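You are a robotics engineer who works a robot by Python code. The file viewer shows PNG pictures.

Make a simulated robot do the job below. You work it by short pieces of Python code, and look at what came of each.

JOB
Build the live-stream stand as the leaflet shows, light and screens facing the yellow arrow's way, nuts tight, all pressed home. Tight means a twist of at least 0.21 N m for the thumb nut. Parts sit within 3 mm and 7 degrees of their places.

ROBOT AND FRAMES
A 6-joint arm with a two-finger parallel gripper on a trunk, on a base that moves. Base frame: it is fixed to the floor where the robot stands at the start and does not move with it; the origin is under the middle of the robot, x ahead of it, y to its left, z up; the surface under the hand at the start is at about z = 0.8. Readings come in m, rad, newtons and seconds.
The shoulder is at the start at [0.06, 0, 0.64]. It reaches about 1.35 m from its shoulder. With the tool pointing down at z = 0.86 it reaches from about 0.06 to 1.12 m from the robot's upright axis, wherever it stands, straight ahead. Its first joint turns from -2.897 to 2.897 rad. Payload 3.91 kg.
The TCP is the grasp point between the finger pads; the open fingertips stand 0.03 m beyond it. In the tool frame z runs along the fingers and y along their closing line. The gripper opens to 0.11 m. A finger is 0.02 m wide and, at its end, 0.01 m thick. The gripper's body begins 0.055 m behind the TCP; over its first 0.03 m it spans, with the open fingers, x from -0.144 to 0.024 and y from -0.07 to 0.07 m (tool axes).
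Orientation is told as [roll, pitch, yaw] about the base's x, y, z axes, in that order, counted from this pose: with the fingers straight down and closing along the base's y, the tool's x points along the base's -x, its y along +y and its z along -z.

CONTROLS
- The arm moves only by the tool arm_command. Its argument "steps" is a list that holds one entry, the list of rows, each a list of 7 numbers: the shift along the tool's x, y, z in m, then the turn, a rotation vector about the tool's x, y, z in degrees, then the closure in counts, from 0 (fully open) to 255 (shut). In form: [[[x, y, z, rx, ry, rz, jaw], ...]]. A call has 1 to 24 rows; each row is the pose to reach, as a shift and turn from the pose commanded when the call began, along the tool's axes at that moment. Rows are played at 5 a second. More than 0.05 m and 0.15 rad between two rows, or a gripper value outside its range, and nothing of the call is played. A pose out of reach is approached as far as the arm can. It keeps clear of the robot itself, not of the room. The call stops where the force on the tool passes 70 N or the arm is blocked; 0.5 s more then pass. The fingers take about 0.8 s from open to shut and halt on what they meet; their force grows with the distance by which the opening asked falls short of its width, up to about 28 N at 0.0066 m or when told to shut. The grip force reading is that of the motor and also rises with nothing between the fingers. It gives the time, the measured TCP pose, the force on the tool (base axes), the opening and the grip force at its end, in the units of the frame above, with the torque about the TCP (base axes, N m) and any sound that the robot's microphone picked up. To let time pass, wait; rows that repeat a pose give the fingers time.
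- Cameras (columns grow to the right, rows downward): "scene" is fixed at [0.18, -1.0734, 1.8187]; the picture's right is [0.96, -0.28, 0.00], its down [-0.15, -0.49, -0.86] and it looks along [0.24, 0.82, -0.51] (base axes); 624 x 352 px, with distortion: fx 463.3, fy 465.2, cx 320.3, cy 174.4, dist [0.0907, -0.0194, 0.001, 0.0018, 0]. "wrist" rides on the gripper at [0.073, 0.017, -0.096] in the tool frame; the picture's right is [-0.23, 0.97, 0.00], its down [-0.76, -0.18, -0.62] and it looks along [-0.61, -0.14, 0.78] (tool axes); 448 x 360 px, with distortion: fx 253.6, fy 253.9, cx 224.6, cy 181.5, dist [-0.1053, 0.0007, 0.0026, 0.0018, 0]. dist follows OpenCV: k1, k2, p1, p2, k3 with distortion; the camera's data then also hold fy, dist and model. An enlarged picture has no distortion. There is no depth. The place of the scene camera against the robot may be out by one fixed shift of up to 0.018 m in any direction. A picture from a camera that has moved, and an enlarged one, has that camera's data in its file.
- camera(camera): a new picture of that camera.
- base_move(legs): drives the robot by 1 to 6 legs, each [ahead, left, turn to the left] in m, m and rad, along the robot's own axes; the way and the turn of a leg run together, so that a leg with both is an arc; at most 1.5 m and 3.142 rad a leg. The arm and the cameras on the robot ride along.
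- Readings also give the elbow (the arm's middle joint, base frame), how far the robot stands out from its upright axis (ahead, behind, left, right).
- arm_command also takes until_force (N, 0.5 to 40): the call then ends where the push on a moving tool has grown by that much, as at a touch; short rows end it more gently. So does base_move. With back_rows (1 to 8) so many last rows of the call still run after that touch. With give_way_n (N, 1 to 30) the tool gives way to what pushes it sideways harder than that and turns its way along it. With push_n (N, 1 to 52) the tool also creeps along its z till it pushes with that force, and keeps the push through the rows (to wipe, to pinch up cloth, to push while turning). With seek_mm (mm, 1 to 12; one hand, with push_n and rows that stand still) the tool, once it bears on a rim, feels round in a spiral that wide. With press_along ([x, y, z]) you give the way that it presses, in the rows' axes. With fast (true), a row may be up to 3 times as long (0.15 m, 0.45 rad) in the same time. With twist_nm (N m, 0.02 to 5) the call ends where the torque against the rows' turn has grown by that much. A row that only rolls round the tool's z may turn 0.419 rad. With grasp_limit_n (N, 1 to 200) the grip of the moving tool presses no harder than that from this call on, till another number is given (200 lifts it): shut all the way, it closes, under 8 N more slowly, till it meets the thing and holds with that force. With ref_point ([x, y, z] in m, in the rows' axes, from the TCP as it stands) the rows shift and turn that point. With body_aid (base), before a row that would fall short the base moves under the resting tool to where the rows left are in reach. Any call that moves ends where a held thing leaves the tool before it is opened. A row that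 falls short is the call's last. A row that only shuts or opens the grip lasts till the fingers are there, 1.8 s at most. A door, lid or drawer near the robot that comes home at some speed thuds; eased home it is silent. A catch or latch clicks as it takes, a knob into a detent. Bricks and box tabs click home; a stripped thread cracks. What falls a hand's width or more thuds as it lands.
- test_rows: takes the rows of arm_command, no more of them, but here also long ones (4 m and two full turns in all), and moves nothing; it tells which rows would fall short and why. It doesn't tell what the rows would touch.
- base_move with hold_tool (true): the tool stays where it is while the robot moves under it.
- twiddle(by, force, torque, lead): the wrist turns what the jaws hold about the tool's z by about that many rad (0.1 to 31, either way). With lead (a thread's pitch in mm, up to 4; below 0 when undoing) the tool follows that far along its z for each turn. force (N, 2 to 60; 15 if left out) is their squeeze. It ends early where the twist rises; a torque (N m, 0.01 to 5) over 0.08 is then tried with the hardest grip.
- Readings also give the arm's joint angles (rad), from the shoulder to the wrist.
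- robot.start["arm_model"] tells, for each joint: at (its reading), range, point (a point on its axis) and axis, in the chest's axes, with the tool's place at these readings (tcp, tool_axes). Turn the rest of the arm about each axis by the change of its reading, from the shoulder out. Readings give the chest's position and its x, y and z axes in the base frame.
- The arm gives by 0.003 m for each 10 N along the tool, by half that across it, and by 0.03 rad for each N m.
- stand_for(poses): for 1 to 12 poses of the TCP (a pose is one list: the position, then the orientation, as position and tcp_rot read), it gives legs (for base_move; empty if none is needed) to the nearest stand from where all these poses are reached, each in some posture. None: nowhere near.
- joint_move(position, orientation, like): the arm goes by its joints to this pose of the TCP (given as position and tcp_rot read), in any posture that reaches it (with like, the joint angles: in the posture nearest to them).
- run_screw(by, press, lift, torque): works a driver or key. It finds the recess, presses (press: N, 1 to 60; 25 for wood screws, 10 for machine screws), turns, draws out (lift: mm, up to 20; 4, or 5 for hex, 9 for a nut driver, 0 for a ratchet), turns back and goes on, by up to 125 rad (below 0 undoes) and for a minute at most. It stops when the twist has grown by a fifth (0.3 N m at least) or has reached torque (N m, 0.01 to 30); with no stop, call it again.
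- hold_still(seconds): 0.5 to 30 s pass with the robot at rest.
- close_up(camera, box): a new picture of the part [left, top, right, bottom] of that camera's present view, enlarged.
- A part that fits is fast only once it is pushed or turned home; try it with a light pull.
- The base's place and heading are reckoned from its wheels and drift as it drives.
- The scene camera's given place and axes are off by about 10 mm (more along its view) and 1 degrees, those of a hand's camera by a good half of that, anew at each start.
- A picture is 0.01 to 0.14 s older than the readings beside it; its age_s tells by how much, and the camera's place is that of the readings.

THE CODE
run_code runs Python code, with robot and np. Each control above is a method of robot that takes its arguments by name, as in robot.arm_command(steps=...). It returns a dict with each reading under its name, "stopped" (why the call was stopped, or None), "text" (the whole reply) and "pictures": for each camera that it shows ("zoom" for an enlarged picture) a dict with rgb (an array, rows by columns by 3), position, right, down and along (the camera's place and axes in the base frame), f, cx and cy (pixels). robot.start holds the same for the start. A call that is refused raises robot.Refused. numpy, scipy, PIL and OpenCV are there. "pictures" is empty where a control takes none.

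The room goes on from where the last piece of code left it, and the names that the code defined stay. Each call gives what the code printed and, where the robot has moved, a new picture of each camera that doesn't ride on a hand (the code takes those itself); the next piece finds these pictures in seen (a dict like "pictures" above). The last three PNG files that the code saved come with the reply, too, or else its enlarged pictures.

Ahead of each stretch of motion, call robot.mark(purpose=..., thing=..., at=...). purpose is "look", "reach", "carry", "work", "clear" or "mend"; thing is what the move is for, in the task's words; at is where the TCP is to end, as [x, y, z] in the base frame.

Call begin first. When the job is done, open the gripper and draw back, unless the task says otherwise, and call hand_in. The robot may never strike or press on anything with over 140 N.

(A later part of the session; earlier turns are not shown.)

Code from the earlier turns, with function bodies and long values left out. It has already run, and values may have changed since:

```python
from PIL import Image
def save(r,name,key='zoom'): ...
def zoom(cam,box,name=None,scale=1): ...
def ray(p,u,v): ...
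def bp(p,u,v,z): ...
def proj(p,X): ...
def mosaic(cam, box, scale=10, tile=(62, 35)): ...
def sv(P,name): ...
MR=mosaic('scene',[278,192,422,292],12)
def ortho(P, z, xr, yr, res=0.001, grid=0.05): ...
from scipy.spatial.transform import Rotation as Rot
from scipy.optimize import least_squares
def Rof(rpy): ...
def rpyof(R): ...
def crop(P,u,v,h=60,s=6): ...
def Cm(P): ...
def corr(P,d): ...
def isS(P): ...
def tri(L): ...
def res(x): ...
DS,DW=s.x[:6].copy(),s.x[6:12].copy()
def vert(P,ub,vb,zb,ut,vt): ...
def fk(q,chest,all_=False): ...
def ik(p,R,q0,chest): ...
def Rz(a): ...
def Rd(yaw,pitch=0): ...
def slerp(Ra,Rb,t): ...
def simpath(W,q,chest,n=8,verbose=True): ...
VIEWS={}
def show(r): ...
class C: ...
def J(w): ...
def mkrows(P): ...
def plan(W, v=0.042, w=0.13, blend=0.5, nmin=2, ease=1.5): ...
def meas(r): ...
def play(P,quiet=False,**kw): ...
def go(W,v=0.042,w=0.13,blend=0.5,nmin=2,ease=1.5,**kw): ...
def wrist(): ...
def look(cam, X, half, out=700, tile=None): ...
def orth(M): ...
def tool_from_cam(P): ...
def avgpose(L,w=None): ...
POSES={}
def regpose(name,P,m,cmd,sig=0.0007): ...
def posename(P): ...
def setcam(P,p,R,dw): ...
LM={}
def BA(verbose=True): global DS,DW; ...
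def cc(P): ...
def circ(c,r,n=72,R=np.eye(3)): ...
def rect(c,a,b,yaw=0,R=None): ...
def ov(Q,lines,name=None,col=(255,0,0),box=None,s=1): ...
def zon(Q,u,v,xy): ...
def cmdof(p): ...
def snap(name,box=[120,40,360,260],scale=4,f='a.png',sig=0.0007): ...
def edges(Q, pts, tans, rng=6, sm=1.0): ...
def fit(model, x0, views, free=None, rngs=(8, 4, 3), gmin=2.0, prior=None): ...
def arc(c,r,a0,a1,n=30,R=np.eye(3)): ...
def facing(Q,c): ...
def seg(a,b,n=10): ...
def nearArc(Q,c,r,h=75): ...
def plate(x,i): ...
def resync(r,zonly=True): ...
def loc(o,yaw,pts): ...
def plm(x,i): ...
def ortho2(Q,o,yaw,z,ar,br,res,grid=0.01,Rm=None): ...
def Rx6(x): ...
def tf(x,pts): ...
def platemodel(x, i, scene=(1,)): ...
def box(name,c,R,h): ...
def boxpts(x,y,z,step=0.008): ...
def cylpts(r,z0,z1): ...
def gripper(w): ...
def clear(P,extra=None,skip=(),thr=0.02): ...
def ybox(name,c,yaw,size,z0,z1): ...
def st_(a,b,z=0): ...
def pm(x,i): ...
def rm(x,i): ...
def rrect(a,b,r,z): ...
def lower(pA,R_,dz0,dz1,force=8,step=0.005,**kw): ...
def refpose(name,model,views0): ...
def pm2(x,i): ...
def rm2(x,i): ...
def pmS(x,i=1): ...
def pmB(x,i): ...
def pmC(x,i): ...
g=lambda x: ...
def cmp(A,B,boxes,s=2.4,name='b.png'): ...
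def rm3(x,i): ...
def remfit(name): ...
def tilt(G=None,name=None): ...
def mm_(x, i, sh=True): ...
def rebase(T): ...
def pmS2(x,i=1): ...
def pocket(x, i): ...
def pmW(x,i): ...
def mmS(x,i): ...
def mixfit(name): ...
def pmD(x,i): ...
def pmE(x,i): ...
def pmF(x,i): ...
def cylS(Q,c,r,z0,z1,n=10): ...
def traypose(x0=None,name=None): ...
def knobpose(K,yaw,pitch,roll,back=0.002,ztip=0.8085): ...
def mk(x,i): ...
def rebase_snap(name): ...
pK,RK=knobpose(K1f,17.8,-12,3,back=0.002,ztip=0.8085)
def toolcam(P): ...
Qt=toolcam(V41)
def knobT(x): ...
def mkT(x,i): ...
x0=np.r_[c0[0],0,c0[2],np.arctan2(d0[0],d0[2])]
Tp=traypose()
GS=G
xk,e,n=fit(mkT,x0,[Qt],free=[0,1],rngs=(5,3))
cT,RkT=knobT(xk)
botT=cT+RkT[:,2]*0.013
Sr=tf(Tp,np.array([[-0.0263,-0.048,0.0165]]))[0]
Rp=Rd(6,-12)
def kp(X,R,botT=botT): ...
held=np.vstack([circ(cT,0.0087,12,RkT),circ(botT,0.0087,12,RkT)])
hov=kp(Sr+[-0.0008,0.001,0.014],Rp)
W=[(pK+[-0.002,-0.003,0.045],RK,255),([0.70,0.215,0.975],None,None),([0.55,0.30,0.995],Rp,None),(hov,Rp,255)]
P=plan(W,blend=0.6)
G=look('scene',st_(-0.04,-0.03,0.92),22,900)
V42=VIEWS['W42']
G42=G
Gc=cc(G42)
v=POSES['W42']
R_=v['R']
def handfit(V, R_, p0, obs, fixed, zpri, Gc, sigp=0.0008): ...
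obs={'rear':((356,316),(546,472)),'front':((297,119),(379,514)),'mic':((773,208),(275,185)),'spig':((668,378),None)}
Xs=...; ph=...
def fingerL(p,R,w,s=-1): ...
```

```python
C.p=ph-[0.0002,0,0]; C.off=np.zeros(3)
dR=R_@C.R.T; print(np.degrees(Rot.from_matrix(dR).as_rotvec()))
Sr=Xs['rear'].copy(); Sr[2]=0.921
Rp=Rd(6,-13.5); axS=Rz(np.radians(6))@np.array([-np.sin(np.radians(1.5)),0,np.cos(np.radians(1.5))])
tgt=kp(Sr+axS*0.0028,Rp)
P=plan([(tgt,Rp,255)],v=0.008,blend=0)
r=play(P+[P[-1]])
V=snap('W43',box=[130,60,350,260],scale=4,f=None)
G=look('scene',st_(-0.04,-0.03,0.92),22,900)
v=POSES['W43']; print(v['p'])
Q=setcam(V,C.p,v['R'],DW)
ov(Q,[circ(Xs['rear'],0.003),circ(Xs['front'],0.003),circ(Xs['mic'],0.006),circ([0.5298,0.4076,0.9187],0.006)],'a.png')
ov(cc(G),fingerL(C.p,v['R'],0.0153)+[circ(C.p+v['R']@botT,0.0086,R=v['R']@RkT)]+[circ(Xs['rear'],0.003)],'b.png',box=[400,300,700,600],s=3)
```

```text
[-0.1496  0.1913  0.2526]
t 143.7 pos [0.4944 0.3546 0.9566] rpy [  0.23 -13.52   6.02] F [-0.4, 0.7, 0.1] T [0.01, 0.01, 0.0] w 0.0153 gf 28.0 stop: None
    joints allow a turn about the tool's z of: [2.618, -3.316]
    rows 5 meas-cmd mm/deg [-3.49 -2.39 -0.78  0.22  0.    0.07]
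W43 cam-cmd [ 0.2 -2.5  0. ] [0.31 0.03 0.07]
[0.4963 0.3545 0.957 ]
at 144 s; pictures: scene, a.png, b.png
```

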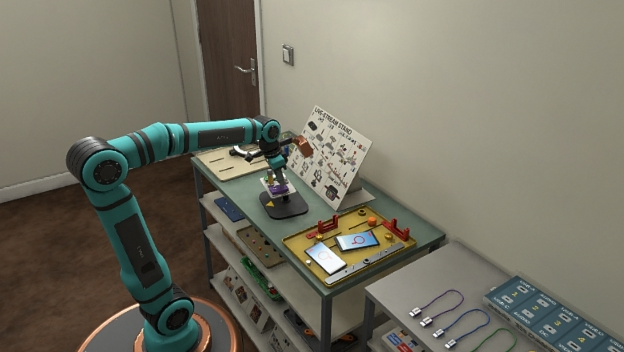

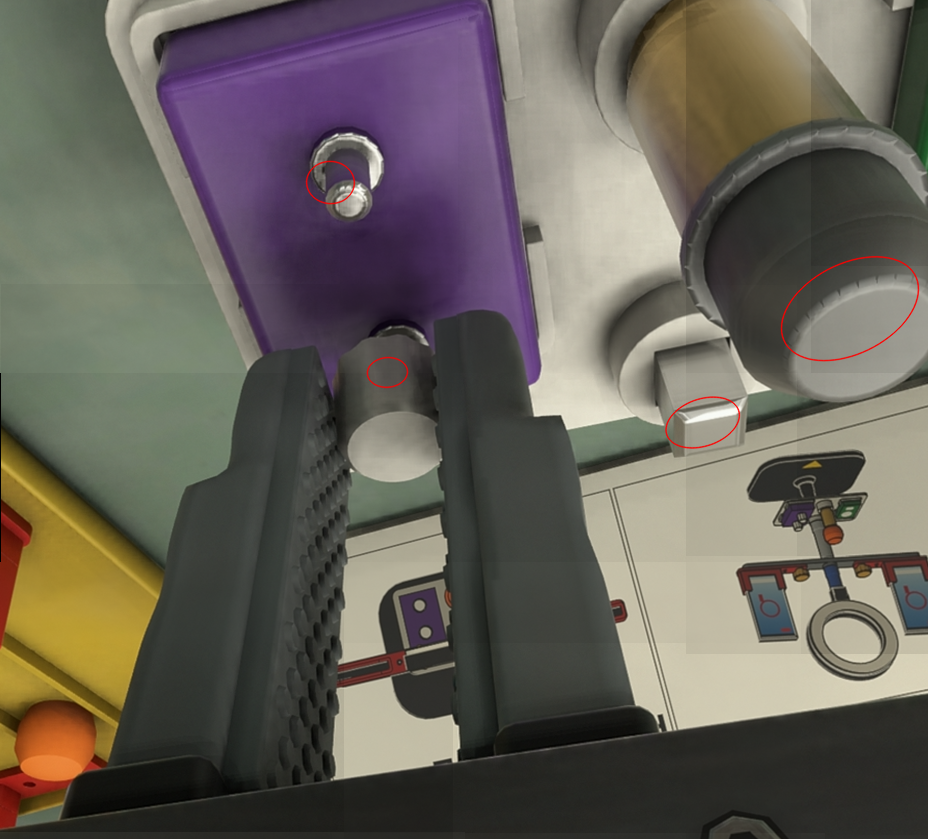

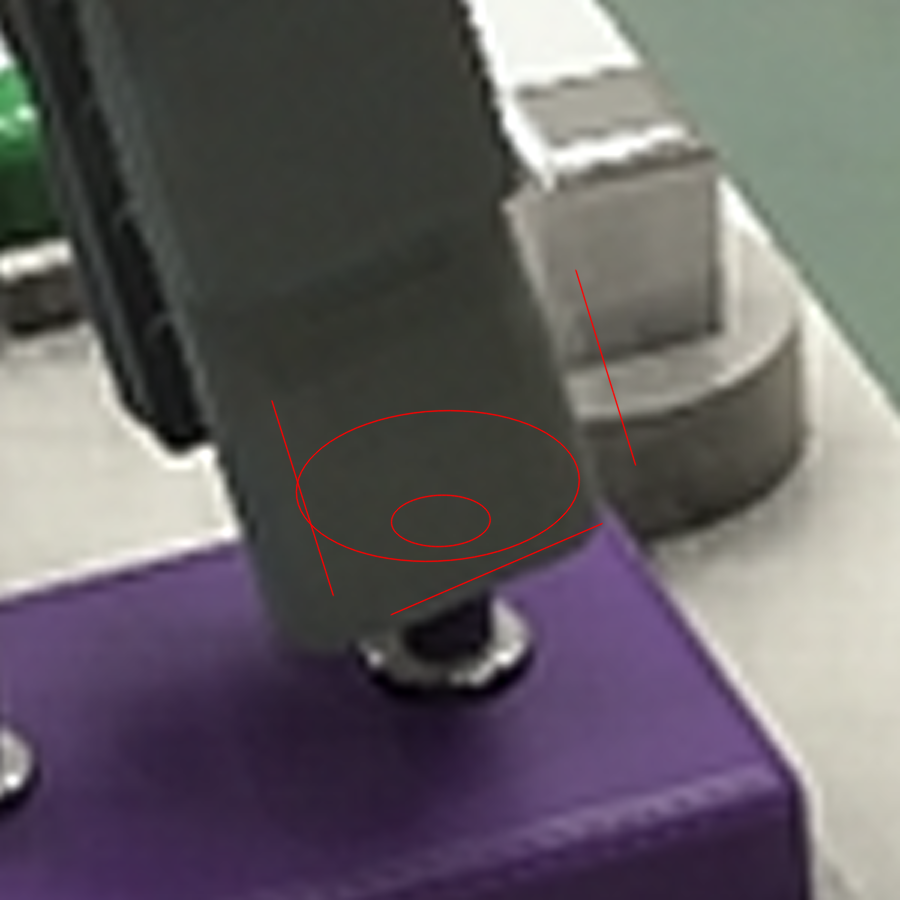

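```python
V43=VIEWS['W43']; v=POSES['W43']; R_=v['R']
def handfit2(V,R_,p0,obs,sigp=0.002,G=None,w=0.0153,zs=0.0006):
    def f(x):
        Q=setcam(V,x[:3],R_,DW); r=list((x[:3]-p0)/[sigp,sigp,zs])
        for X,uw,s in obs: r+=list((proj(Q,X)[0]-uw)/s)
        return np.array(r)
    s=least_squares(f,p0,x_scale=0.001); print('res',np.round(s.fun,1)); return s.x
SP=np.array([0.5298,0.4076,0.9187])
ph=handfit2(V43,R_,v['p'],[(Xs['front'],(349,201),1.5),(SP,(711,436),2.5),(Xs['mic'],(858,338),4)])
print(ph,C.p,(ph-C.p)*1000); print('knob bottom',ph+R_@botT,'shaft',Sr)
ov(setcam(V43,ph,R_,DW),[circ(Xs['rear'],0.003),circ(Xs['rear']-axS*0.0105,0.005),circ(Xs['front'],0.003),circ(Xs['front']-axS*0.0105,0.005),circ(Xs['mic'],0.006),circ(SP,0.006)],'a.png')
ov(cc(G),fingerL(ph,R_,0.0153)+[circ(ph+R_@botT,0.0086,R=R_@RkT)]+[circ(Xs['rear'],0.003)],'b.png',box=[400,300,700,600],s=3)
print(np.round(np.array(C.resid)[-40:,:3],1))
```

```text
res [-0.7  0.3  0.3 -0.5  0.7  0.1 -0.5  0.9 -0.8]
[0.4948 0.3551 0.9572] [0.4979 0.357  0.9574] [-3.0543 -1.8585 -0.1614]
knob bottom [0.5042 0.3558 0.9236] shaft [0.5073 0.3575 0.921 ]
[[-2.1 -3.  -0.4]
 [-1.2 -2.1 -1.6]
 [-1.2 -2.  -3.8]
 [-0.2 -3.1 -0.2]
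 [ 0.8  0.7  1.3]
 [-0.8 -1.2  2.2]
 [-2.2 -0.8  0. ]
 [-0.6 -0.7  0.2]
 [-1.2 -1.8 -2.2]
 [-0.6 -1.8 -0.6]
 [-0.9 -1.7 -0.7]
 [ 0.1 -1.4  0.5]
 [-0.2 -0.6 -2. ]
 [-1.1 -0.7 -3.8]
 [-1.1 -0.6 -5.3]
 [-1.9 -1.2  0.1]
 [-1.2 -0.6  2.3]
 [-2.  -0.  -0.5]
 [-1.5 -0.1 -0.6]
 [-2.4 -1.  -0.2]
 [-1.1  0.4 -1.1]
 [-1.8 -2.6 -3.6]
 [-2.5  0.1  1. ]
 [-3.   0.2  1.2]
 [-1.1 -0.   1.1]
 [-1.   1.4 -1.4]
 [ 0.4 -0.4 -0.2]
 [ 0.7 -1.6 -1.2]
 [-0.3 -0.2  0.1]
 [-0.9  0.3  1.1]
 [-0.8 -1.3  1.5]
 [-0.4 -0.9 -1.2]
 [-0.  -1.4 -1.5]
 [-0.1  1.8  0.7]
 [-0.8  2.1 -1.2]
 [-0.2 -2.2  0.5]
 [-0.6  0.5 -0.2]
 [-1.4  2.1 -1.9]
 [ 0.5  2.8  0.4]
 [-3.5 -2.4 -0.8]]
at 144 s; pictures: a.png, b.png
```

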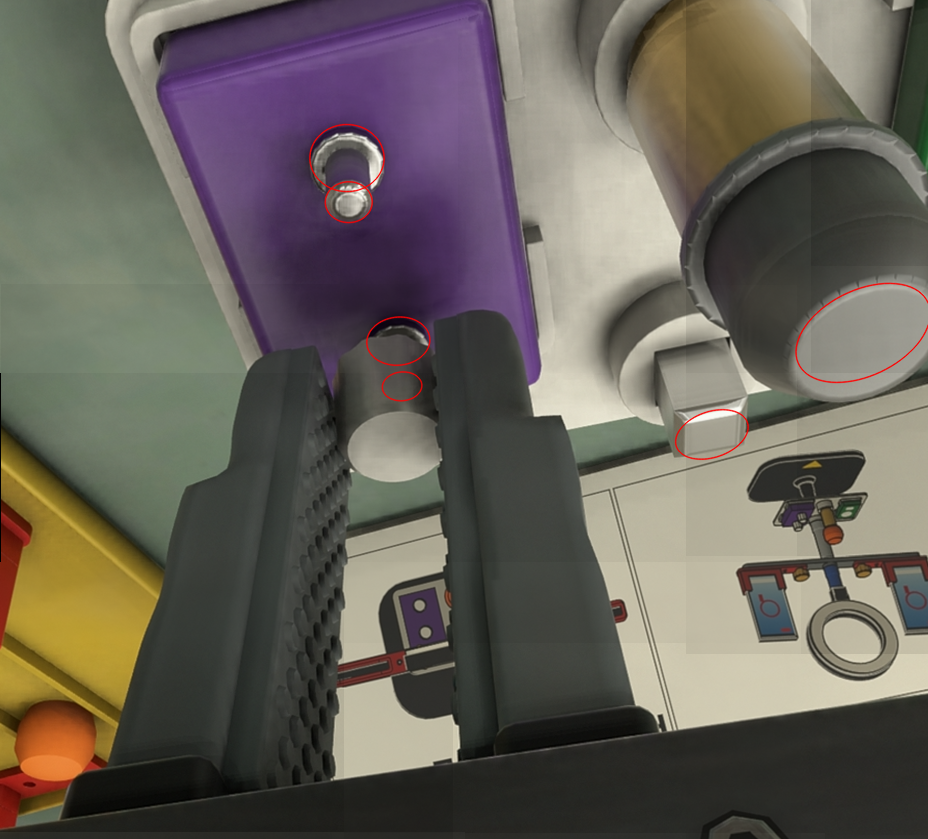

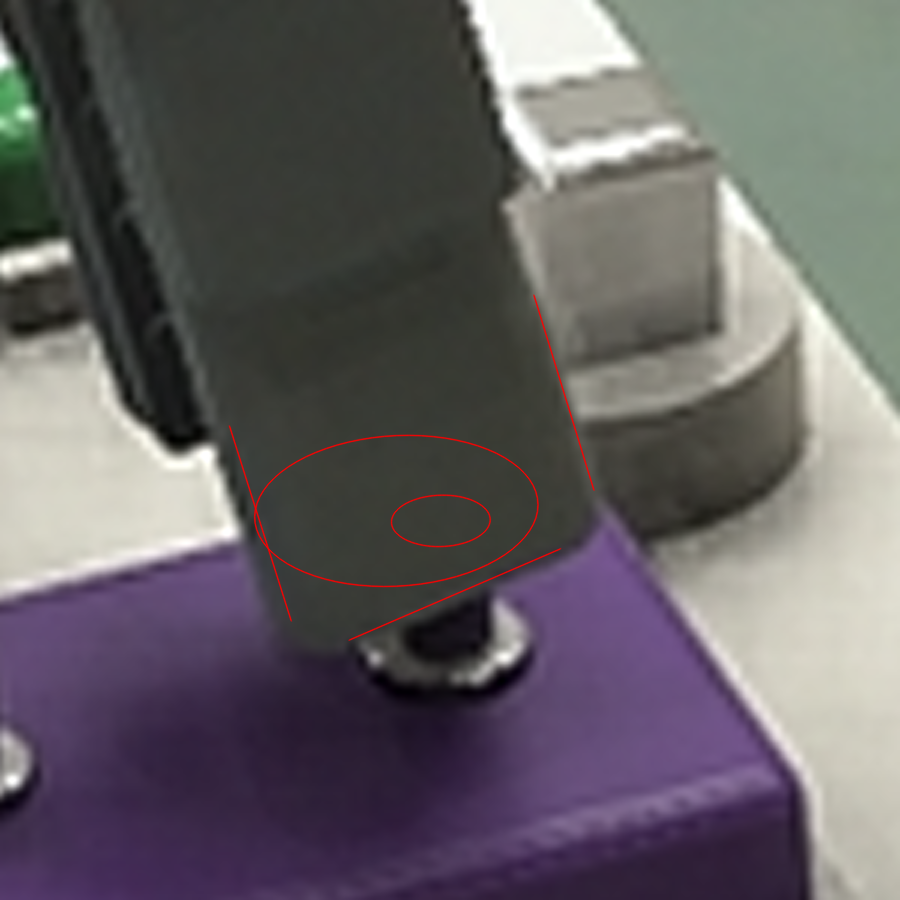

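```python
C.p=ph.copy()
tgt=kp(Sr+axS*0.002,Rp)
P=plan([(tgt,Rp,255)],v=0.008,blend=0,ease=1)
r=play(P+[P[-1]])
V=snap('W44',box=[130,60,350,260],scale=4,f=None)
G=look('scene',st_(-0.04,-0.03,0.92),22,900)
v=POSES['W44']; print(v['p'])
Q=setcam(V,C.p,v['R'],DW)
ov(Q,[circ(Xs['rear'],0.003),circ(Xs['front'],0.003),circ(Xs['mic'],0.006),circ([0.5298,0.4076,0.9187],0.006)],'a.png')
ov(cc(G),fingerL(C.p,v['R'],0.0153)+[circ(C.p+v['R']@botT,0.0086,R=v['R']@RkT)]+[circ(Xs['rear'],0.003)],'b.png',box=[400,300,700,600],s=3)
```

```text
t 144.6 pos [0.4997 0.3571 0.9555] rpy [  0.23 -13.52   6.02] F [0.1, 0.0, -0.2] T [-0.02, 0.02, -0.01] w 0.0153 gf 27.9 stop: None
    joints allow a turn about the tool's z of: [2.618, -3.316]
    rows 3 meas-cmd mm/deg [ 1.79  0.11 -1.08  0.22  0.    0.07]
W44 cam-cmd [ 2.  -0.2 -1.1] [0.2  0.02 0.06]
[0.4998 0.357  0.9555]
at 145 s; pictures: scene, a.png, b.png
```

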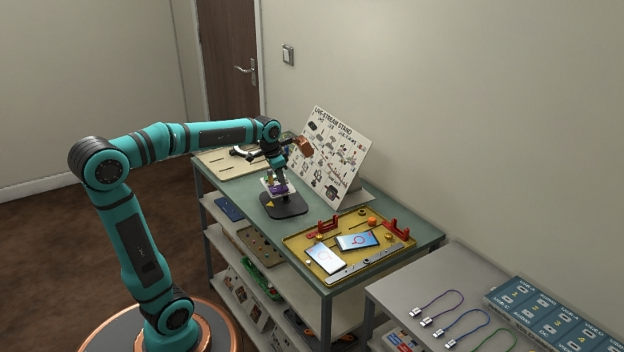

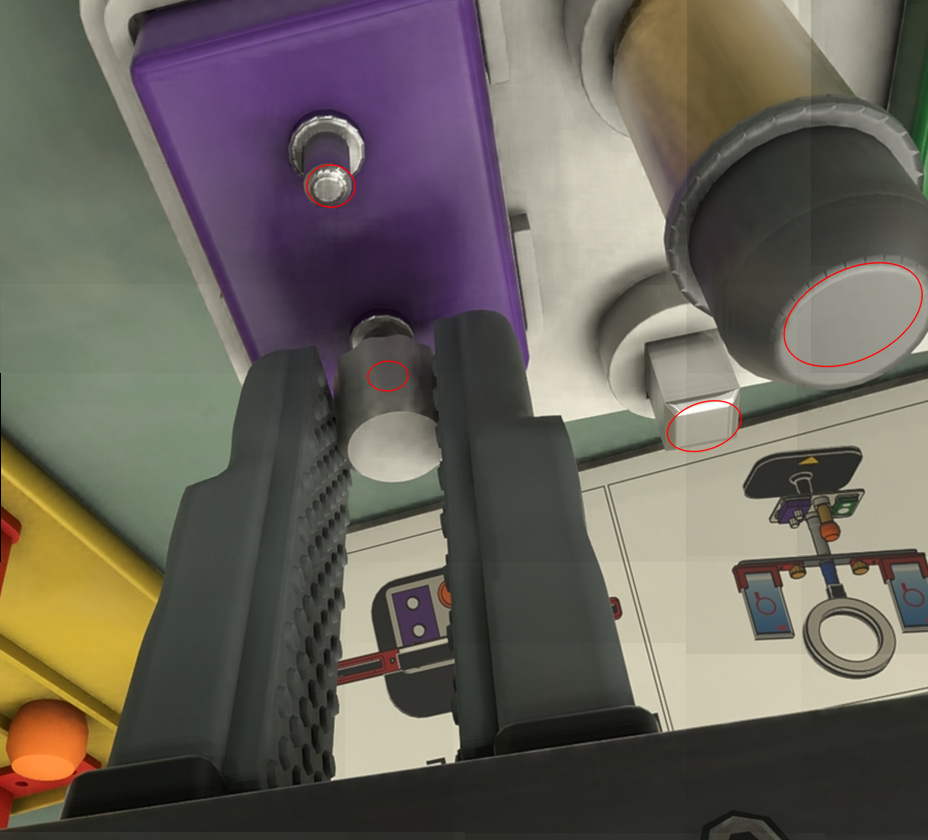

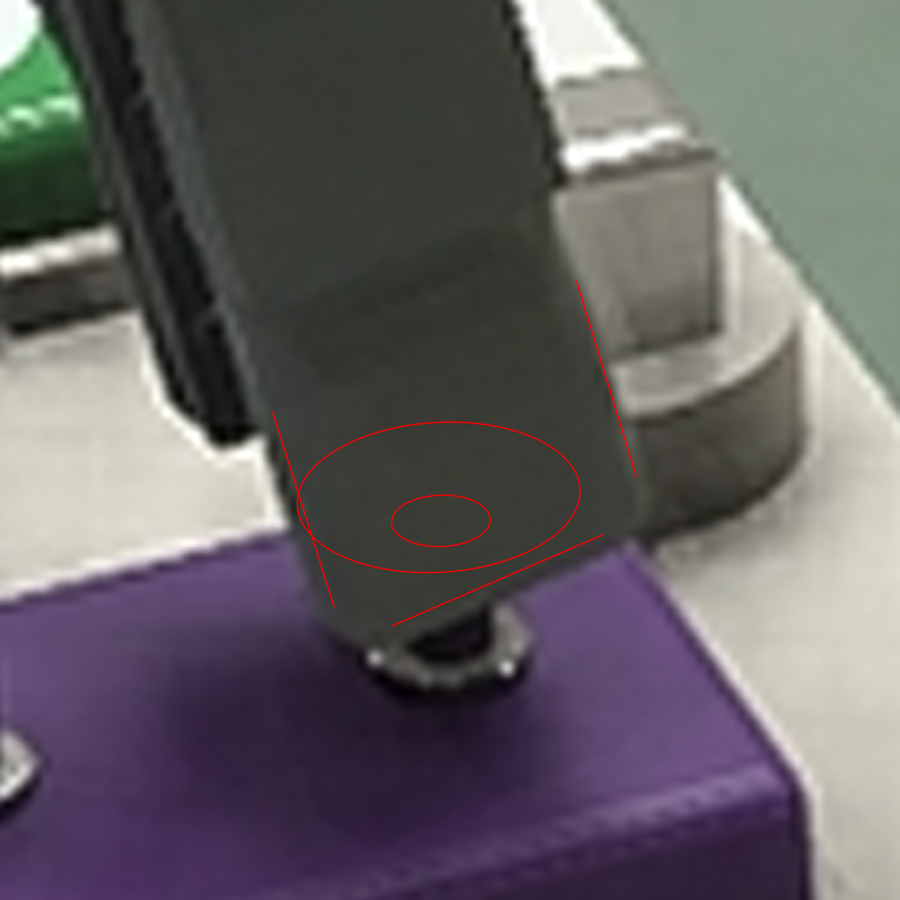

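```python
robot.mark(purpose='work',thing='knob',at=kp(Sr-axS*0.0095,Rp).tolist())
p0=C.p.copy()
P=[(p0-axS*d,Rp,255) for d in np.arange(0.0015,0.0136,0.0015)]
r=play(P,until_force=5)
print(r['text'][:600])
if r['stopped']: print(resync(r))
V=snap('W45',box=[130,60,350,260],scale=4,f='a.png')
G=look('scene',st_(-0.04,-0.03,0.92),22,900); sv(G,'b.png')
```

```text
t 147.2 pos [0.4987 0.3565 0.947 ] rpy [  0.23 -13.52   6.02] F [0.7, -2.2, 1.2] T [-0.05, 0.01, 0.0] w 0.0153 gf 27.9 stop: stopped in row 9: the force on the tool changed by as much as was asked; the commanded pose now lies on the row's line, as far along as the tool got
    joints allow a turn about the tool's z of: [2.618, -3.316] | stopped in row 9: the force on the tool changed by as much as was asked; the commanded pose now lies on the row's line, as far along as the tool got
    rows 9 meas-cmd mm/deg [ 0.44 -0.53  3.92  0.22  0.    0.07]
t: 147.2
position: [0.4987, 0.3565, 0.947]
tcp_rot: [0.004, -0.236, 0.105]
force: [0.7, -2.2, 1.2]
wrist_torque: [-0.05, 0.01, 0.0]
gripper_width: 0.0153
finger_force: 27.9
joint angles: [-0.468, -0.241, 0.0, 2.042, -0.087, 1.119, 0.389]
elbow: [-0.0343, 0.1091, 1.2279]
joints allow a turn about the tool's z of: [2.618, -3.316]
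robot x, y, heading: [-0.007, 0.1473, -0.003]
stands out: [0.639, 0.305, 0.305, 0.305]
chest position: [0.0518, 0.1484, 0.6388]
chest axes: [[1.0, -0.0027, -0.0017], [0.0027, 1.0, -0.0002], [0.0017, 0.0002, 1.0]]
stopped in row 9: the force on the tool changed by as muc
[0.4992 0.3562 0.9462]
W45 cam-cmd [ 1.4 -1.2 -0.4] [0.19 0.12 0.1 ]
at 147 s; pictures: scene, a.png, b.png
```

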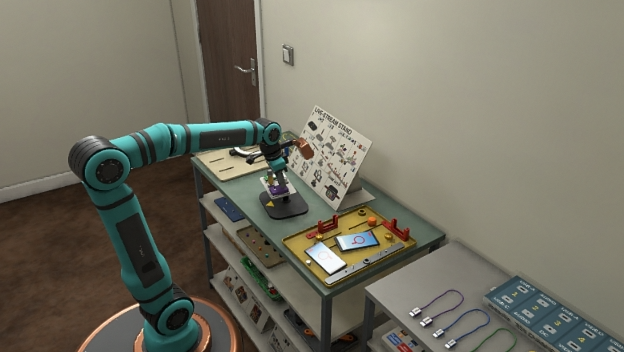

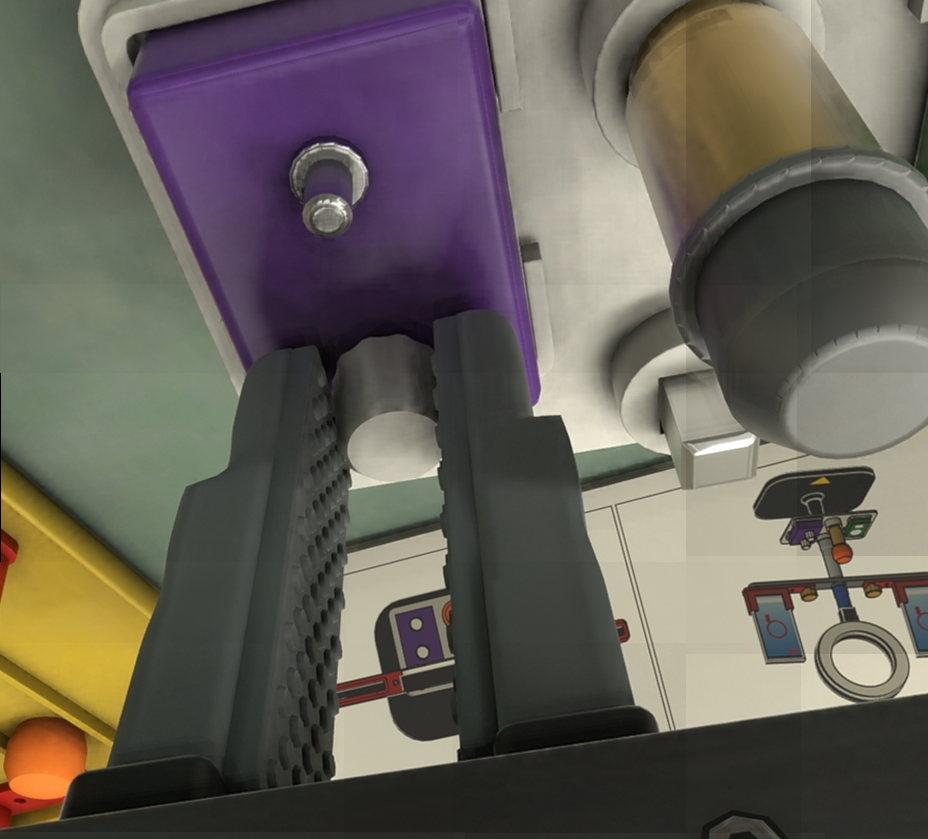

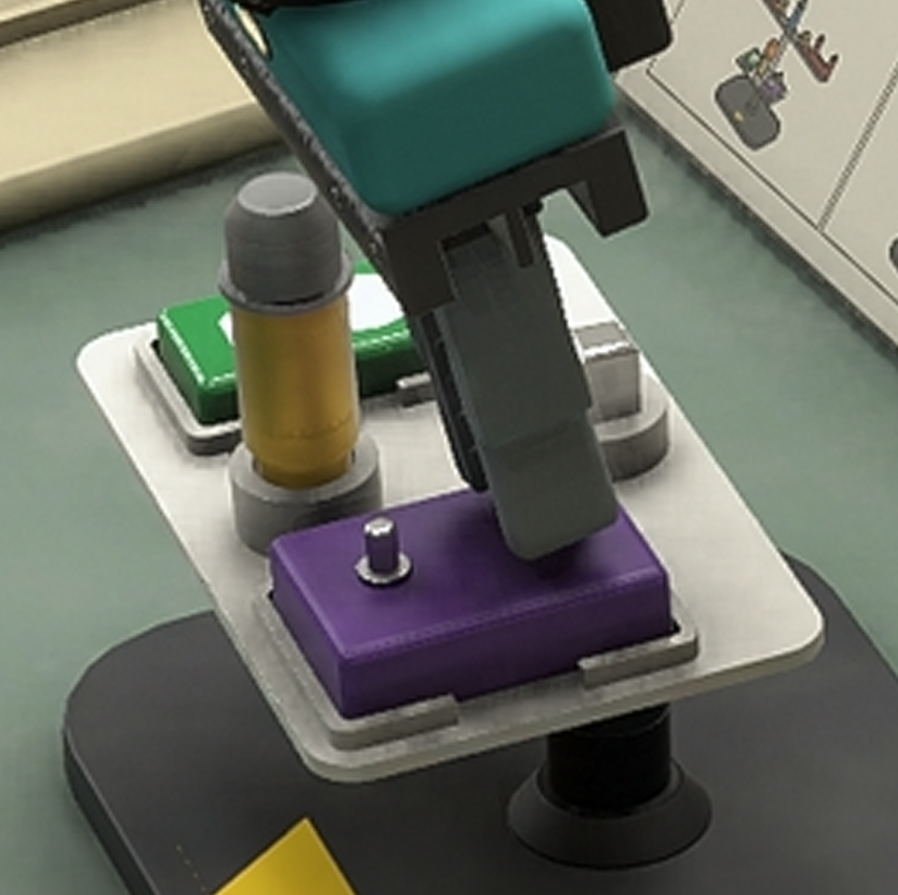

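```python
print(r['text'][560:])
p0=C.p.copy()
P=[(p0-axS*d,Rp,255) for d in np.arange(0.001,0.0081,0.001)]
r=play(P,until_force=8)
print([k for k in r.keys()]); print(r.get('sound'))
if r['stopped']: print(resync(r))
V=snap('W46',box=[130,60,350,260],scale=4,f='a.png')
G=look('scene',st_(-0.04,-0.03,0.92),22,900); sv(G,'b.png')
```

```text
the force on the tool changed by as much as was asked; the commanded pose now lies on the row's line, as far along as the tool got
t 149.2 pos [0.4986 0.3558 0.9435] rpy [  0.06 -13.69   5.9 ] F [-0.7, -2.5, 1.9] T [-0.02, -0.08, -0.08] w 0.0152 gf 28.0 stop: stopped in row 8: the force on the tool changed by as much as was asked; the commanded pose now lies on the row's line, as far along as the tool got
    joints allow a turn about the tool's z of: [2.618, -3.316] | heard: snap | stopped in row 8: the force on the tool changed by as much as was asked; the commanded pose now lies on the row's line, as far along as the tool got
    rows 8 meas-cmd mm/deg [ 0.13 -1.25  5.59  0.08 -0.19 -0.09]
['stopped', 'text', 't', 'position', 'tcp_rot', 'force', 'wrist_torque', 'gripper_width', 'finger_force', 'joint angles', 'elbow', "joints allow a turn about the tool's z of", 'robot x, y, heading', 'stands out', 'chest position', 'chest axes', 'heard', 'stopped in row 8', 'pictures']
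None
[0.4992 0.3552 0.9436]
W46 cam-cmd [ 1.3 -2.4  0.7] [-0.   -0.21 -0.17]
at 149 s; pictures: scene, a.png, b.png
```

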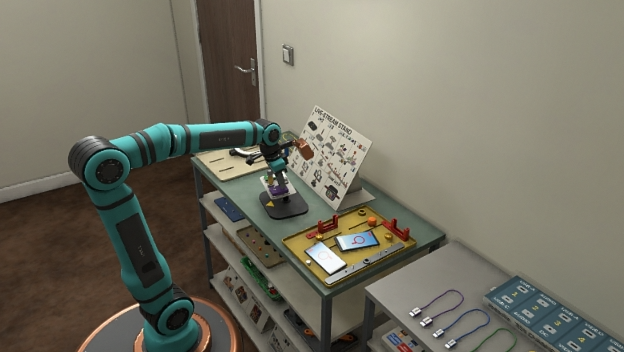

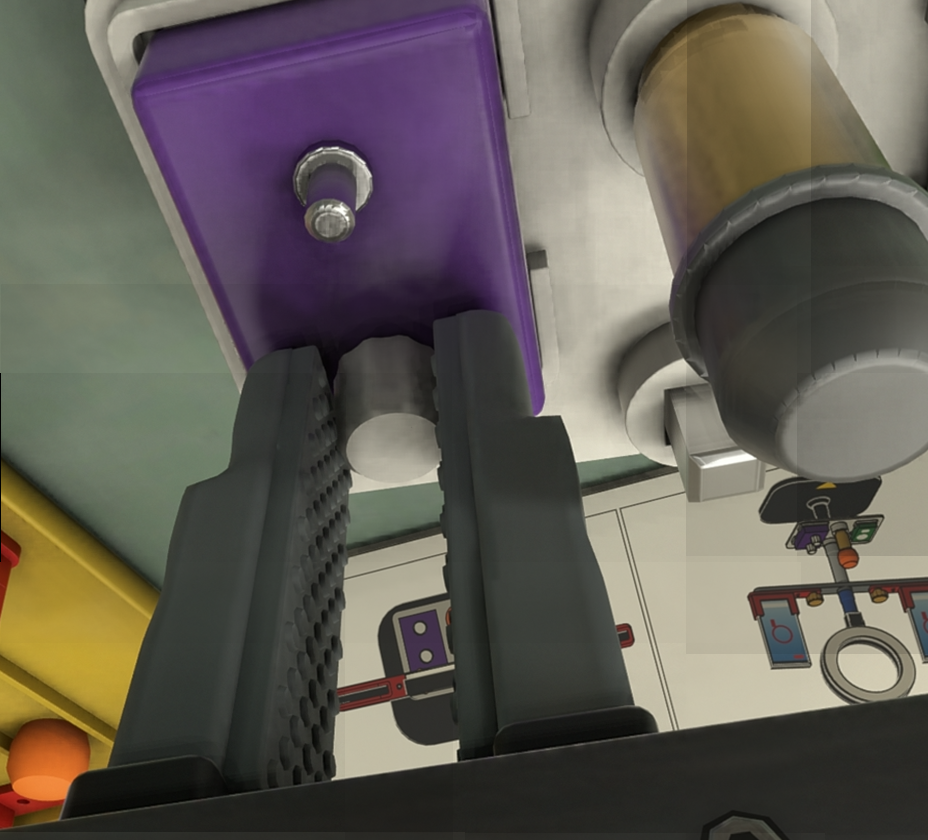

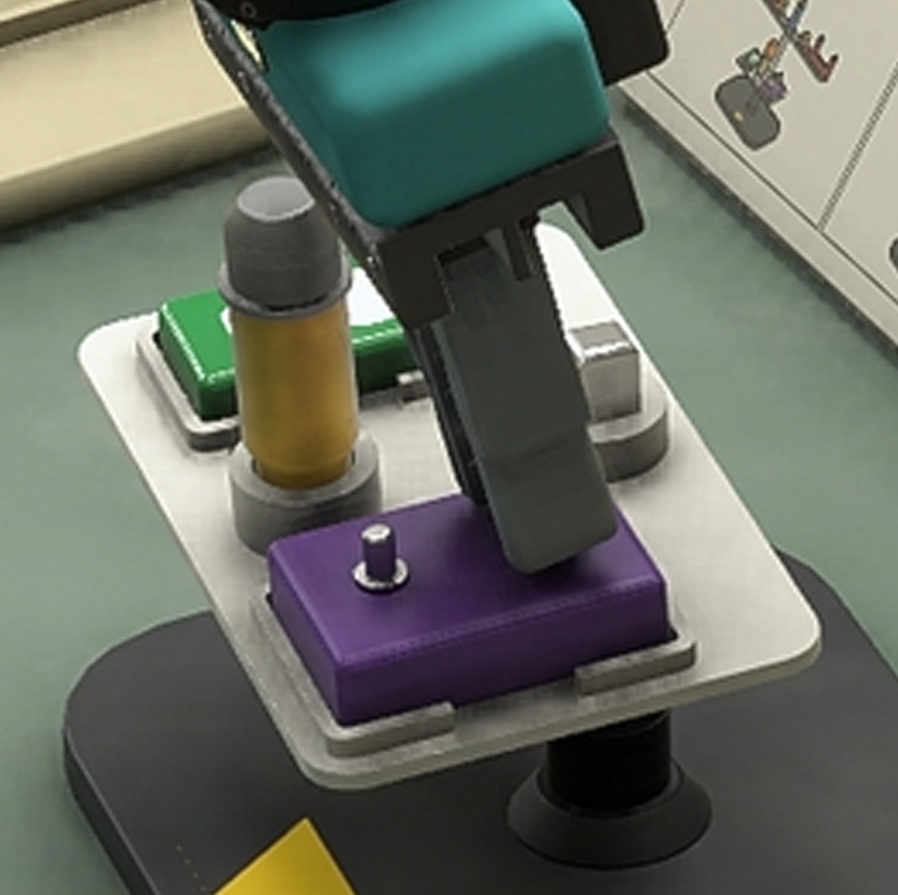

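```python
resync(r,False); print(C.p)
K2=LM['kn2'].copy()
G=look('scene',K2,20,900); Gc=cc(G)
ov(Gc,[circ(K2,0.0072),circ([K2[0],K2[1],0.804],0.0086)],'a.png')
print([ (k,np.round(POSES[k]['p'],3).tolist()) for k in POSES])
print(list(VIEWS.keys()))
Image.fromarray(ortho(cc(MR),0.812,(0.46,0.66),(-0.1,0.2),0.0003,0.05)).save('b.png')
```

```text
[0.4994 0.3556 0.943 ]
[('W0', [0.314, 0.506, 1.114]), ('W1', [0.306, 0.654, 1.114]), ('W2', [0.573, 0.949, 0.961]), ('W4', [0.53, 0.411, 0.988]), ('W5', [0.357, 0.79, 0.884]), ('W7', [0.529, 0.406, 0.966]), ('W8', [0.498, 0.146, 0.876]), ('W10', [0.482, 0.451, 0.951]), ('W14', [0.528, 0.41, 0.955]), ('W24', [0.729, 0.211, 0.877]), ('W30', [0.529, 0.409, 0.955]), ('W33', [0.788, 0.239, 0.929]), ('W40', [0.809, 0.243, 0.873]), ('W41', [0.815, 0.251, 0.837]), ('W42', [0.501, 0.361, 0.968]), ('W43', [0.496, 0.355, 0.957]), ('W44', [0.5, 0.357, 0.955]), ('W45', [0.499, 0.356, 0.946]), ('W46', [0.499, 0.355, 0.944])]
['W3', 'W4', 'W5', 'W6', 'W7', 'W8', 'W9', 'W10', 'W11', 'W12', 'W13', 'W14', 'W15', 'W16', 'W17', 'W18', 'W19', 'W20', 'W21', 'W22', 'W23', 'W24', 'W25', 'W26', 'W27', 'W28', 'W29', 'W30', 'W33', 'W34', 'W35', 'W40', 'W41', 'W42', 'W43', 'W44', 'W45', 'W46']
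at 149 s; pictures: a.png, b.png
```

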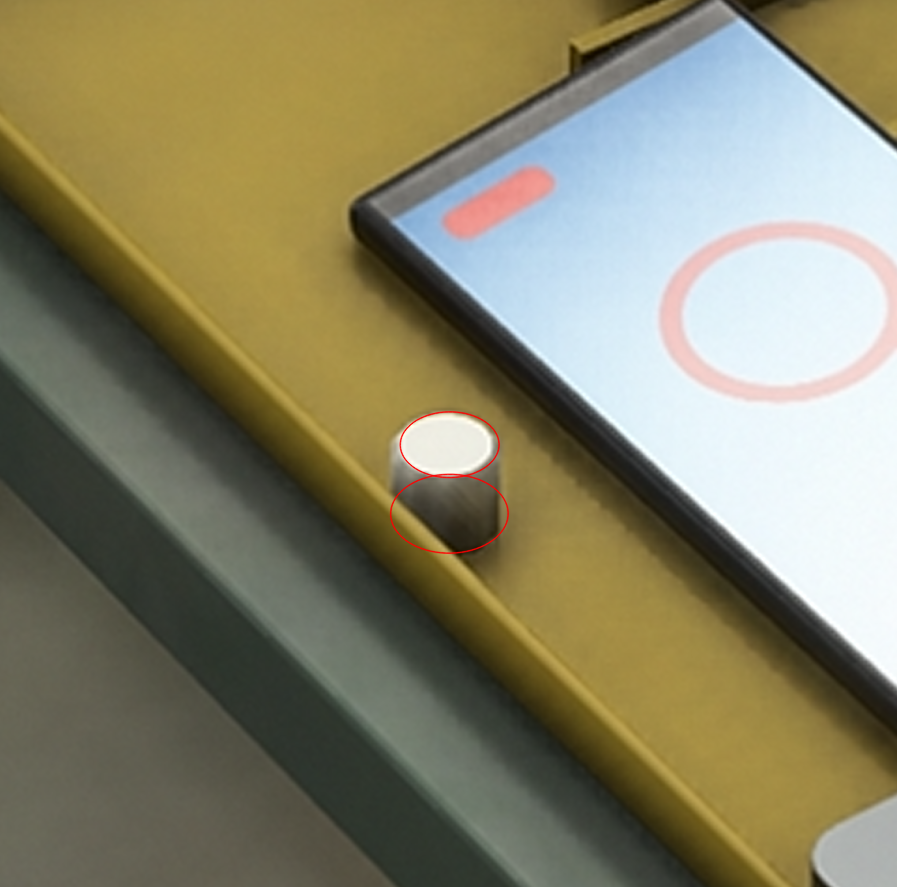

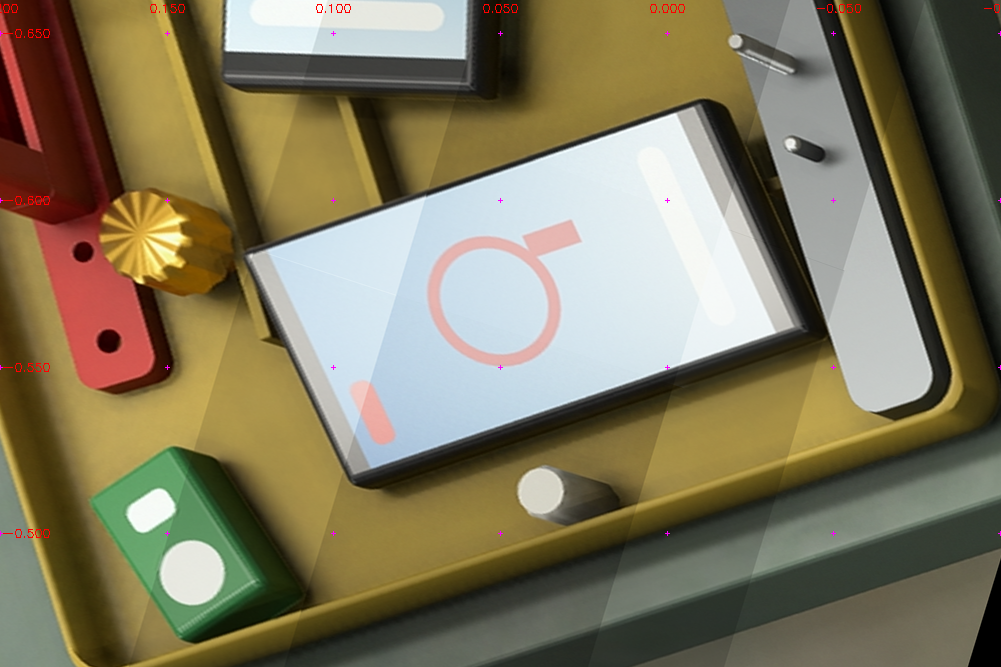

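```python
for k in ['W41','W42','W43','W44','W45','W46']: POSES[k]['unused']=True
robot.mark(purpose='clear',thing='knob',at=(C.p+[0,-0.004,0.03]).tolist())
r=play([(C.p,C.R,J(0.023))])
pK2,RK2=knobpose(K2,18,0,0,back=-0.002,ztip=0.808)
hov=pK2+[0,0,0.03]
W=[(C.p+[0,-0.002,0.03],None,J(0.023)),([0.505,0.27,0.985],Rd(10,-8),J(0.028)),([0.512,0.05,0.91],RK2,None),(hov,RK2,J(0.028))]
P=plan(W,blend=0.5); clear(P,thr=0.015)
robot.mark(purpose='reach',thing='knob',at=pK2.tolist())
r=play(P+[P[-1]])
V=snap('W47',box=[130,60,350,260],scale=4,f=None); Q=cc(V)
def mk(x,i):
    c=np.array([x[0],x[1],0.817]); return [circ(c,0.0069)]
x,e,n=fit(mk,K2[:2],[Q],rngs=(10,5,3)); print(x,e,(x-K2[:2])*1000)
ov(Q,[circ(K2,0.0069),circ([K2[0],K2[1],0.804],0.0086)],'a.png')
G=look('scene',st_(-0.03,0,0.9),30,1000); sv(G,'b.png')
```

```text
t 149.9 pos [0.4989 0.3563 0.9435] rpy [  0.29 -13.29   5.73] F [0.5, -0.9, -0.1] T [0.0, -0.01, 0.01] w 0.0231 gf 0.1 stop: None
    mean force: [-0.06, -1.01, 0.65] | joints allow a turn about the tool's z of: [2.618, -3.316]
    rows 1 meas-cmd mm/deg [-0.49  0.68  0.52  0.26  0.23 -0.2 ]
rows 11 clear: {'fingers-mixer': (4, 0), 'fingers-mic': (13, 0)}
   end q [ 0.24 -0.16  2.11 -0.    1.19 -0.56] max step 0.14 err 0.0000 margin 0.46
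t 153.3 pos [0.5118 0.0318 0.8666] rpy [ 0.   -0.06 17.88] F [-0.1, -0.3, 0.2] T [0.04, -0.02, 0.02] w 0.0282 gf 0.1 stop: None
    joints allow a turn about the tool's z of: [3.491, -2.443]
    rows 12 meas-cmd mm/deg [-1.02 -0.44 -1.4   0.02 -0.05 -0.12]
W47 cam-cmd [ 0.3  0.7 -0.8] [ 0.09 -0.03 -0.13]
[0.5119 0.0311] 0.37325749368666206 [ 0.9894 -0.5367]
at 153 s; pictures: scene, a.png, b.png
```

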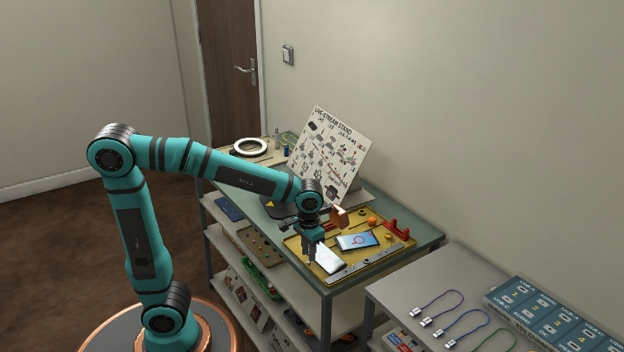

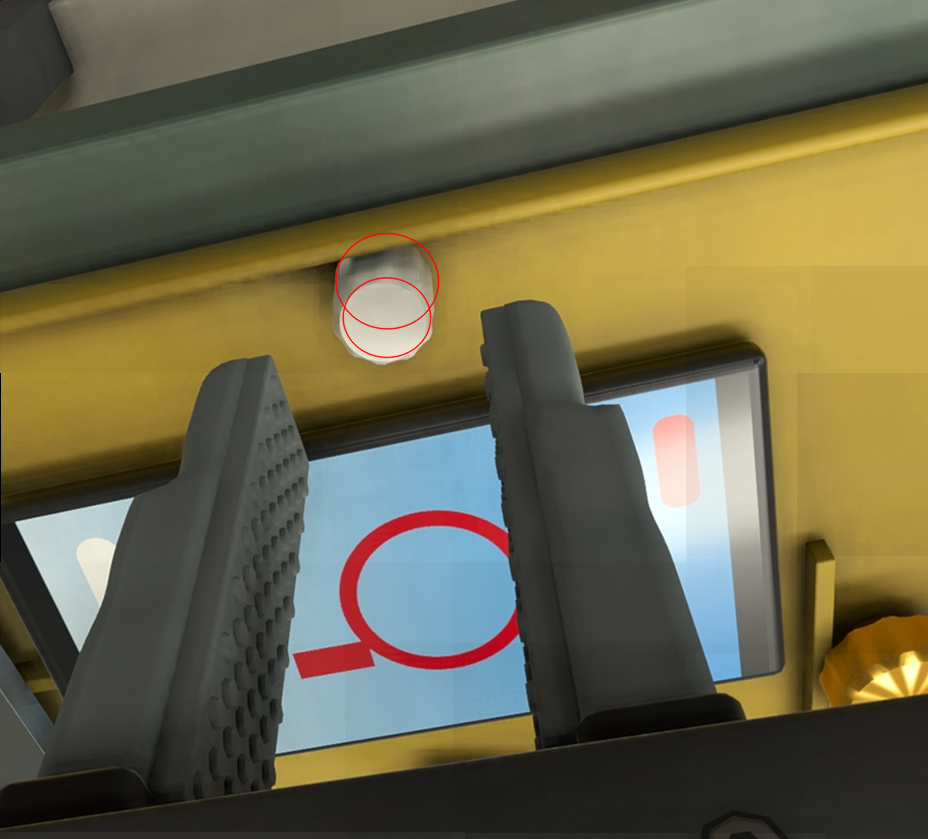

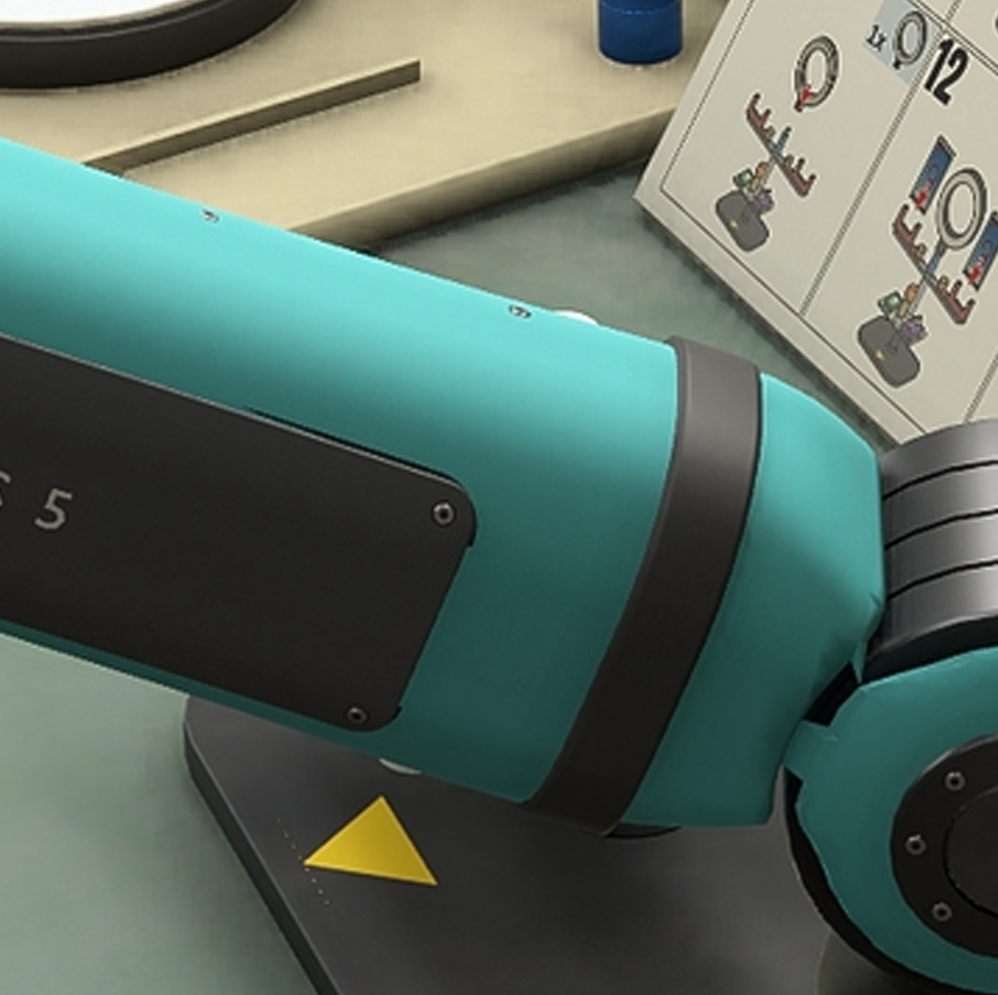

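```python
K2f=np.array([0.5116,0.0312,0.817])
pK2,RK2=knobpose(K2f,18,0,0,back=-0.002,ztip=0.8082)
P=plan([(pK2,RK2,J(0.026))],v=0.014,blend=0)
r=play(P+[P[-1]],until_force=6)
if not r['stopped']:
    r=play([(pK2,RK2,255)])
V=snap('W48',box=[130,60,350,260],scale=4,f=None); Qt=toolcam(V)
c0=RK2.T@(K2f-pK2); x0=np.r_[c0[0],0,c0[2],0]
def mkT(x,i):
    c,Rk=knobT(x); return [arc(c,0.0069,-70,70,R=Rk),arc(c+Rk[:,2]*0.013,0.0083,-55,40,R=Rk)]
xk2,e,n=fit(mkT,x0,[Qt],free=[0,1],rngs=(6,3)); print(x0,xk2,e)
ov(Qt,mkT(xk2,0)+[circ(xk2[:3],0.0069)],'a.png',box=[250,260,550,560],s=3)
```

```text
t 155.1 pos [0.5121 0.0326 0.838 ] rpy [ 0.11  0.06 17.88] F [-0.9, -0.4, 0.3] T [-0.02, 0.05, 0.03] w 0.0262 gf 0.0 stop: None
    joints allow a turn about the tool's z of: [3.491, -2.443]
    rows 5 meas-cmd mm/deg [-1.4   0.78 -0.2   0.09  0.09 -0.12]
t 155.7 pos [0.512  0.0327 0.8379] rpy [ 0.23  0.17 17.88] F [-0.5, -0.9, -0.4] T [0.02, 0.01, -0.01] w 0.0147 gf 27.9 stop: None
    mean force: [-0.18, -0.23, 0.06] | joints allow a turn about the tool's z of: [3.491, -2.443]
    rows 1 meas-cmd mm/deg [-1.5   0.88 -0.3   0.17  0.23 -0.12]
W48 cam-cmd [0.4 0.2 0.7] [ 0.14  0.23 -0.11]
[0.002  0.     0.0212 0.    ] [ 0.002  -0.0003  0.0212  0.    ] 1.1849801553149917
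at 156 s; pictures: scene, a.png
```

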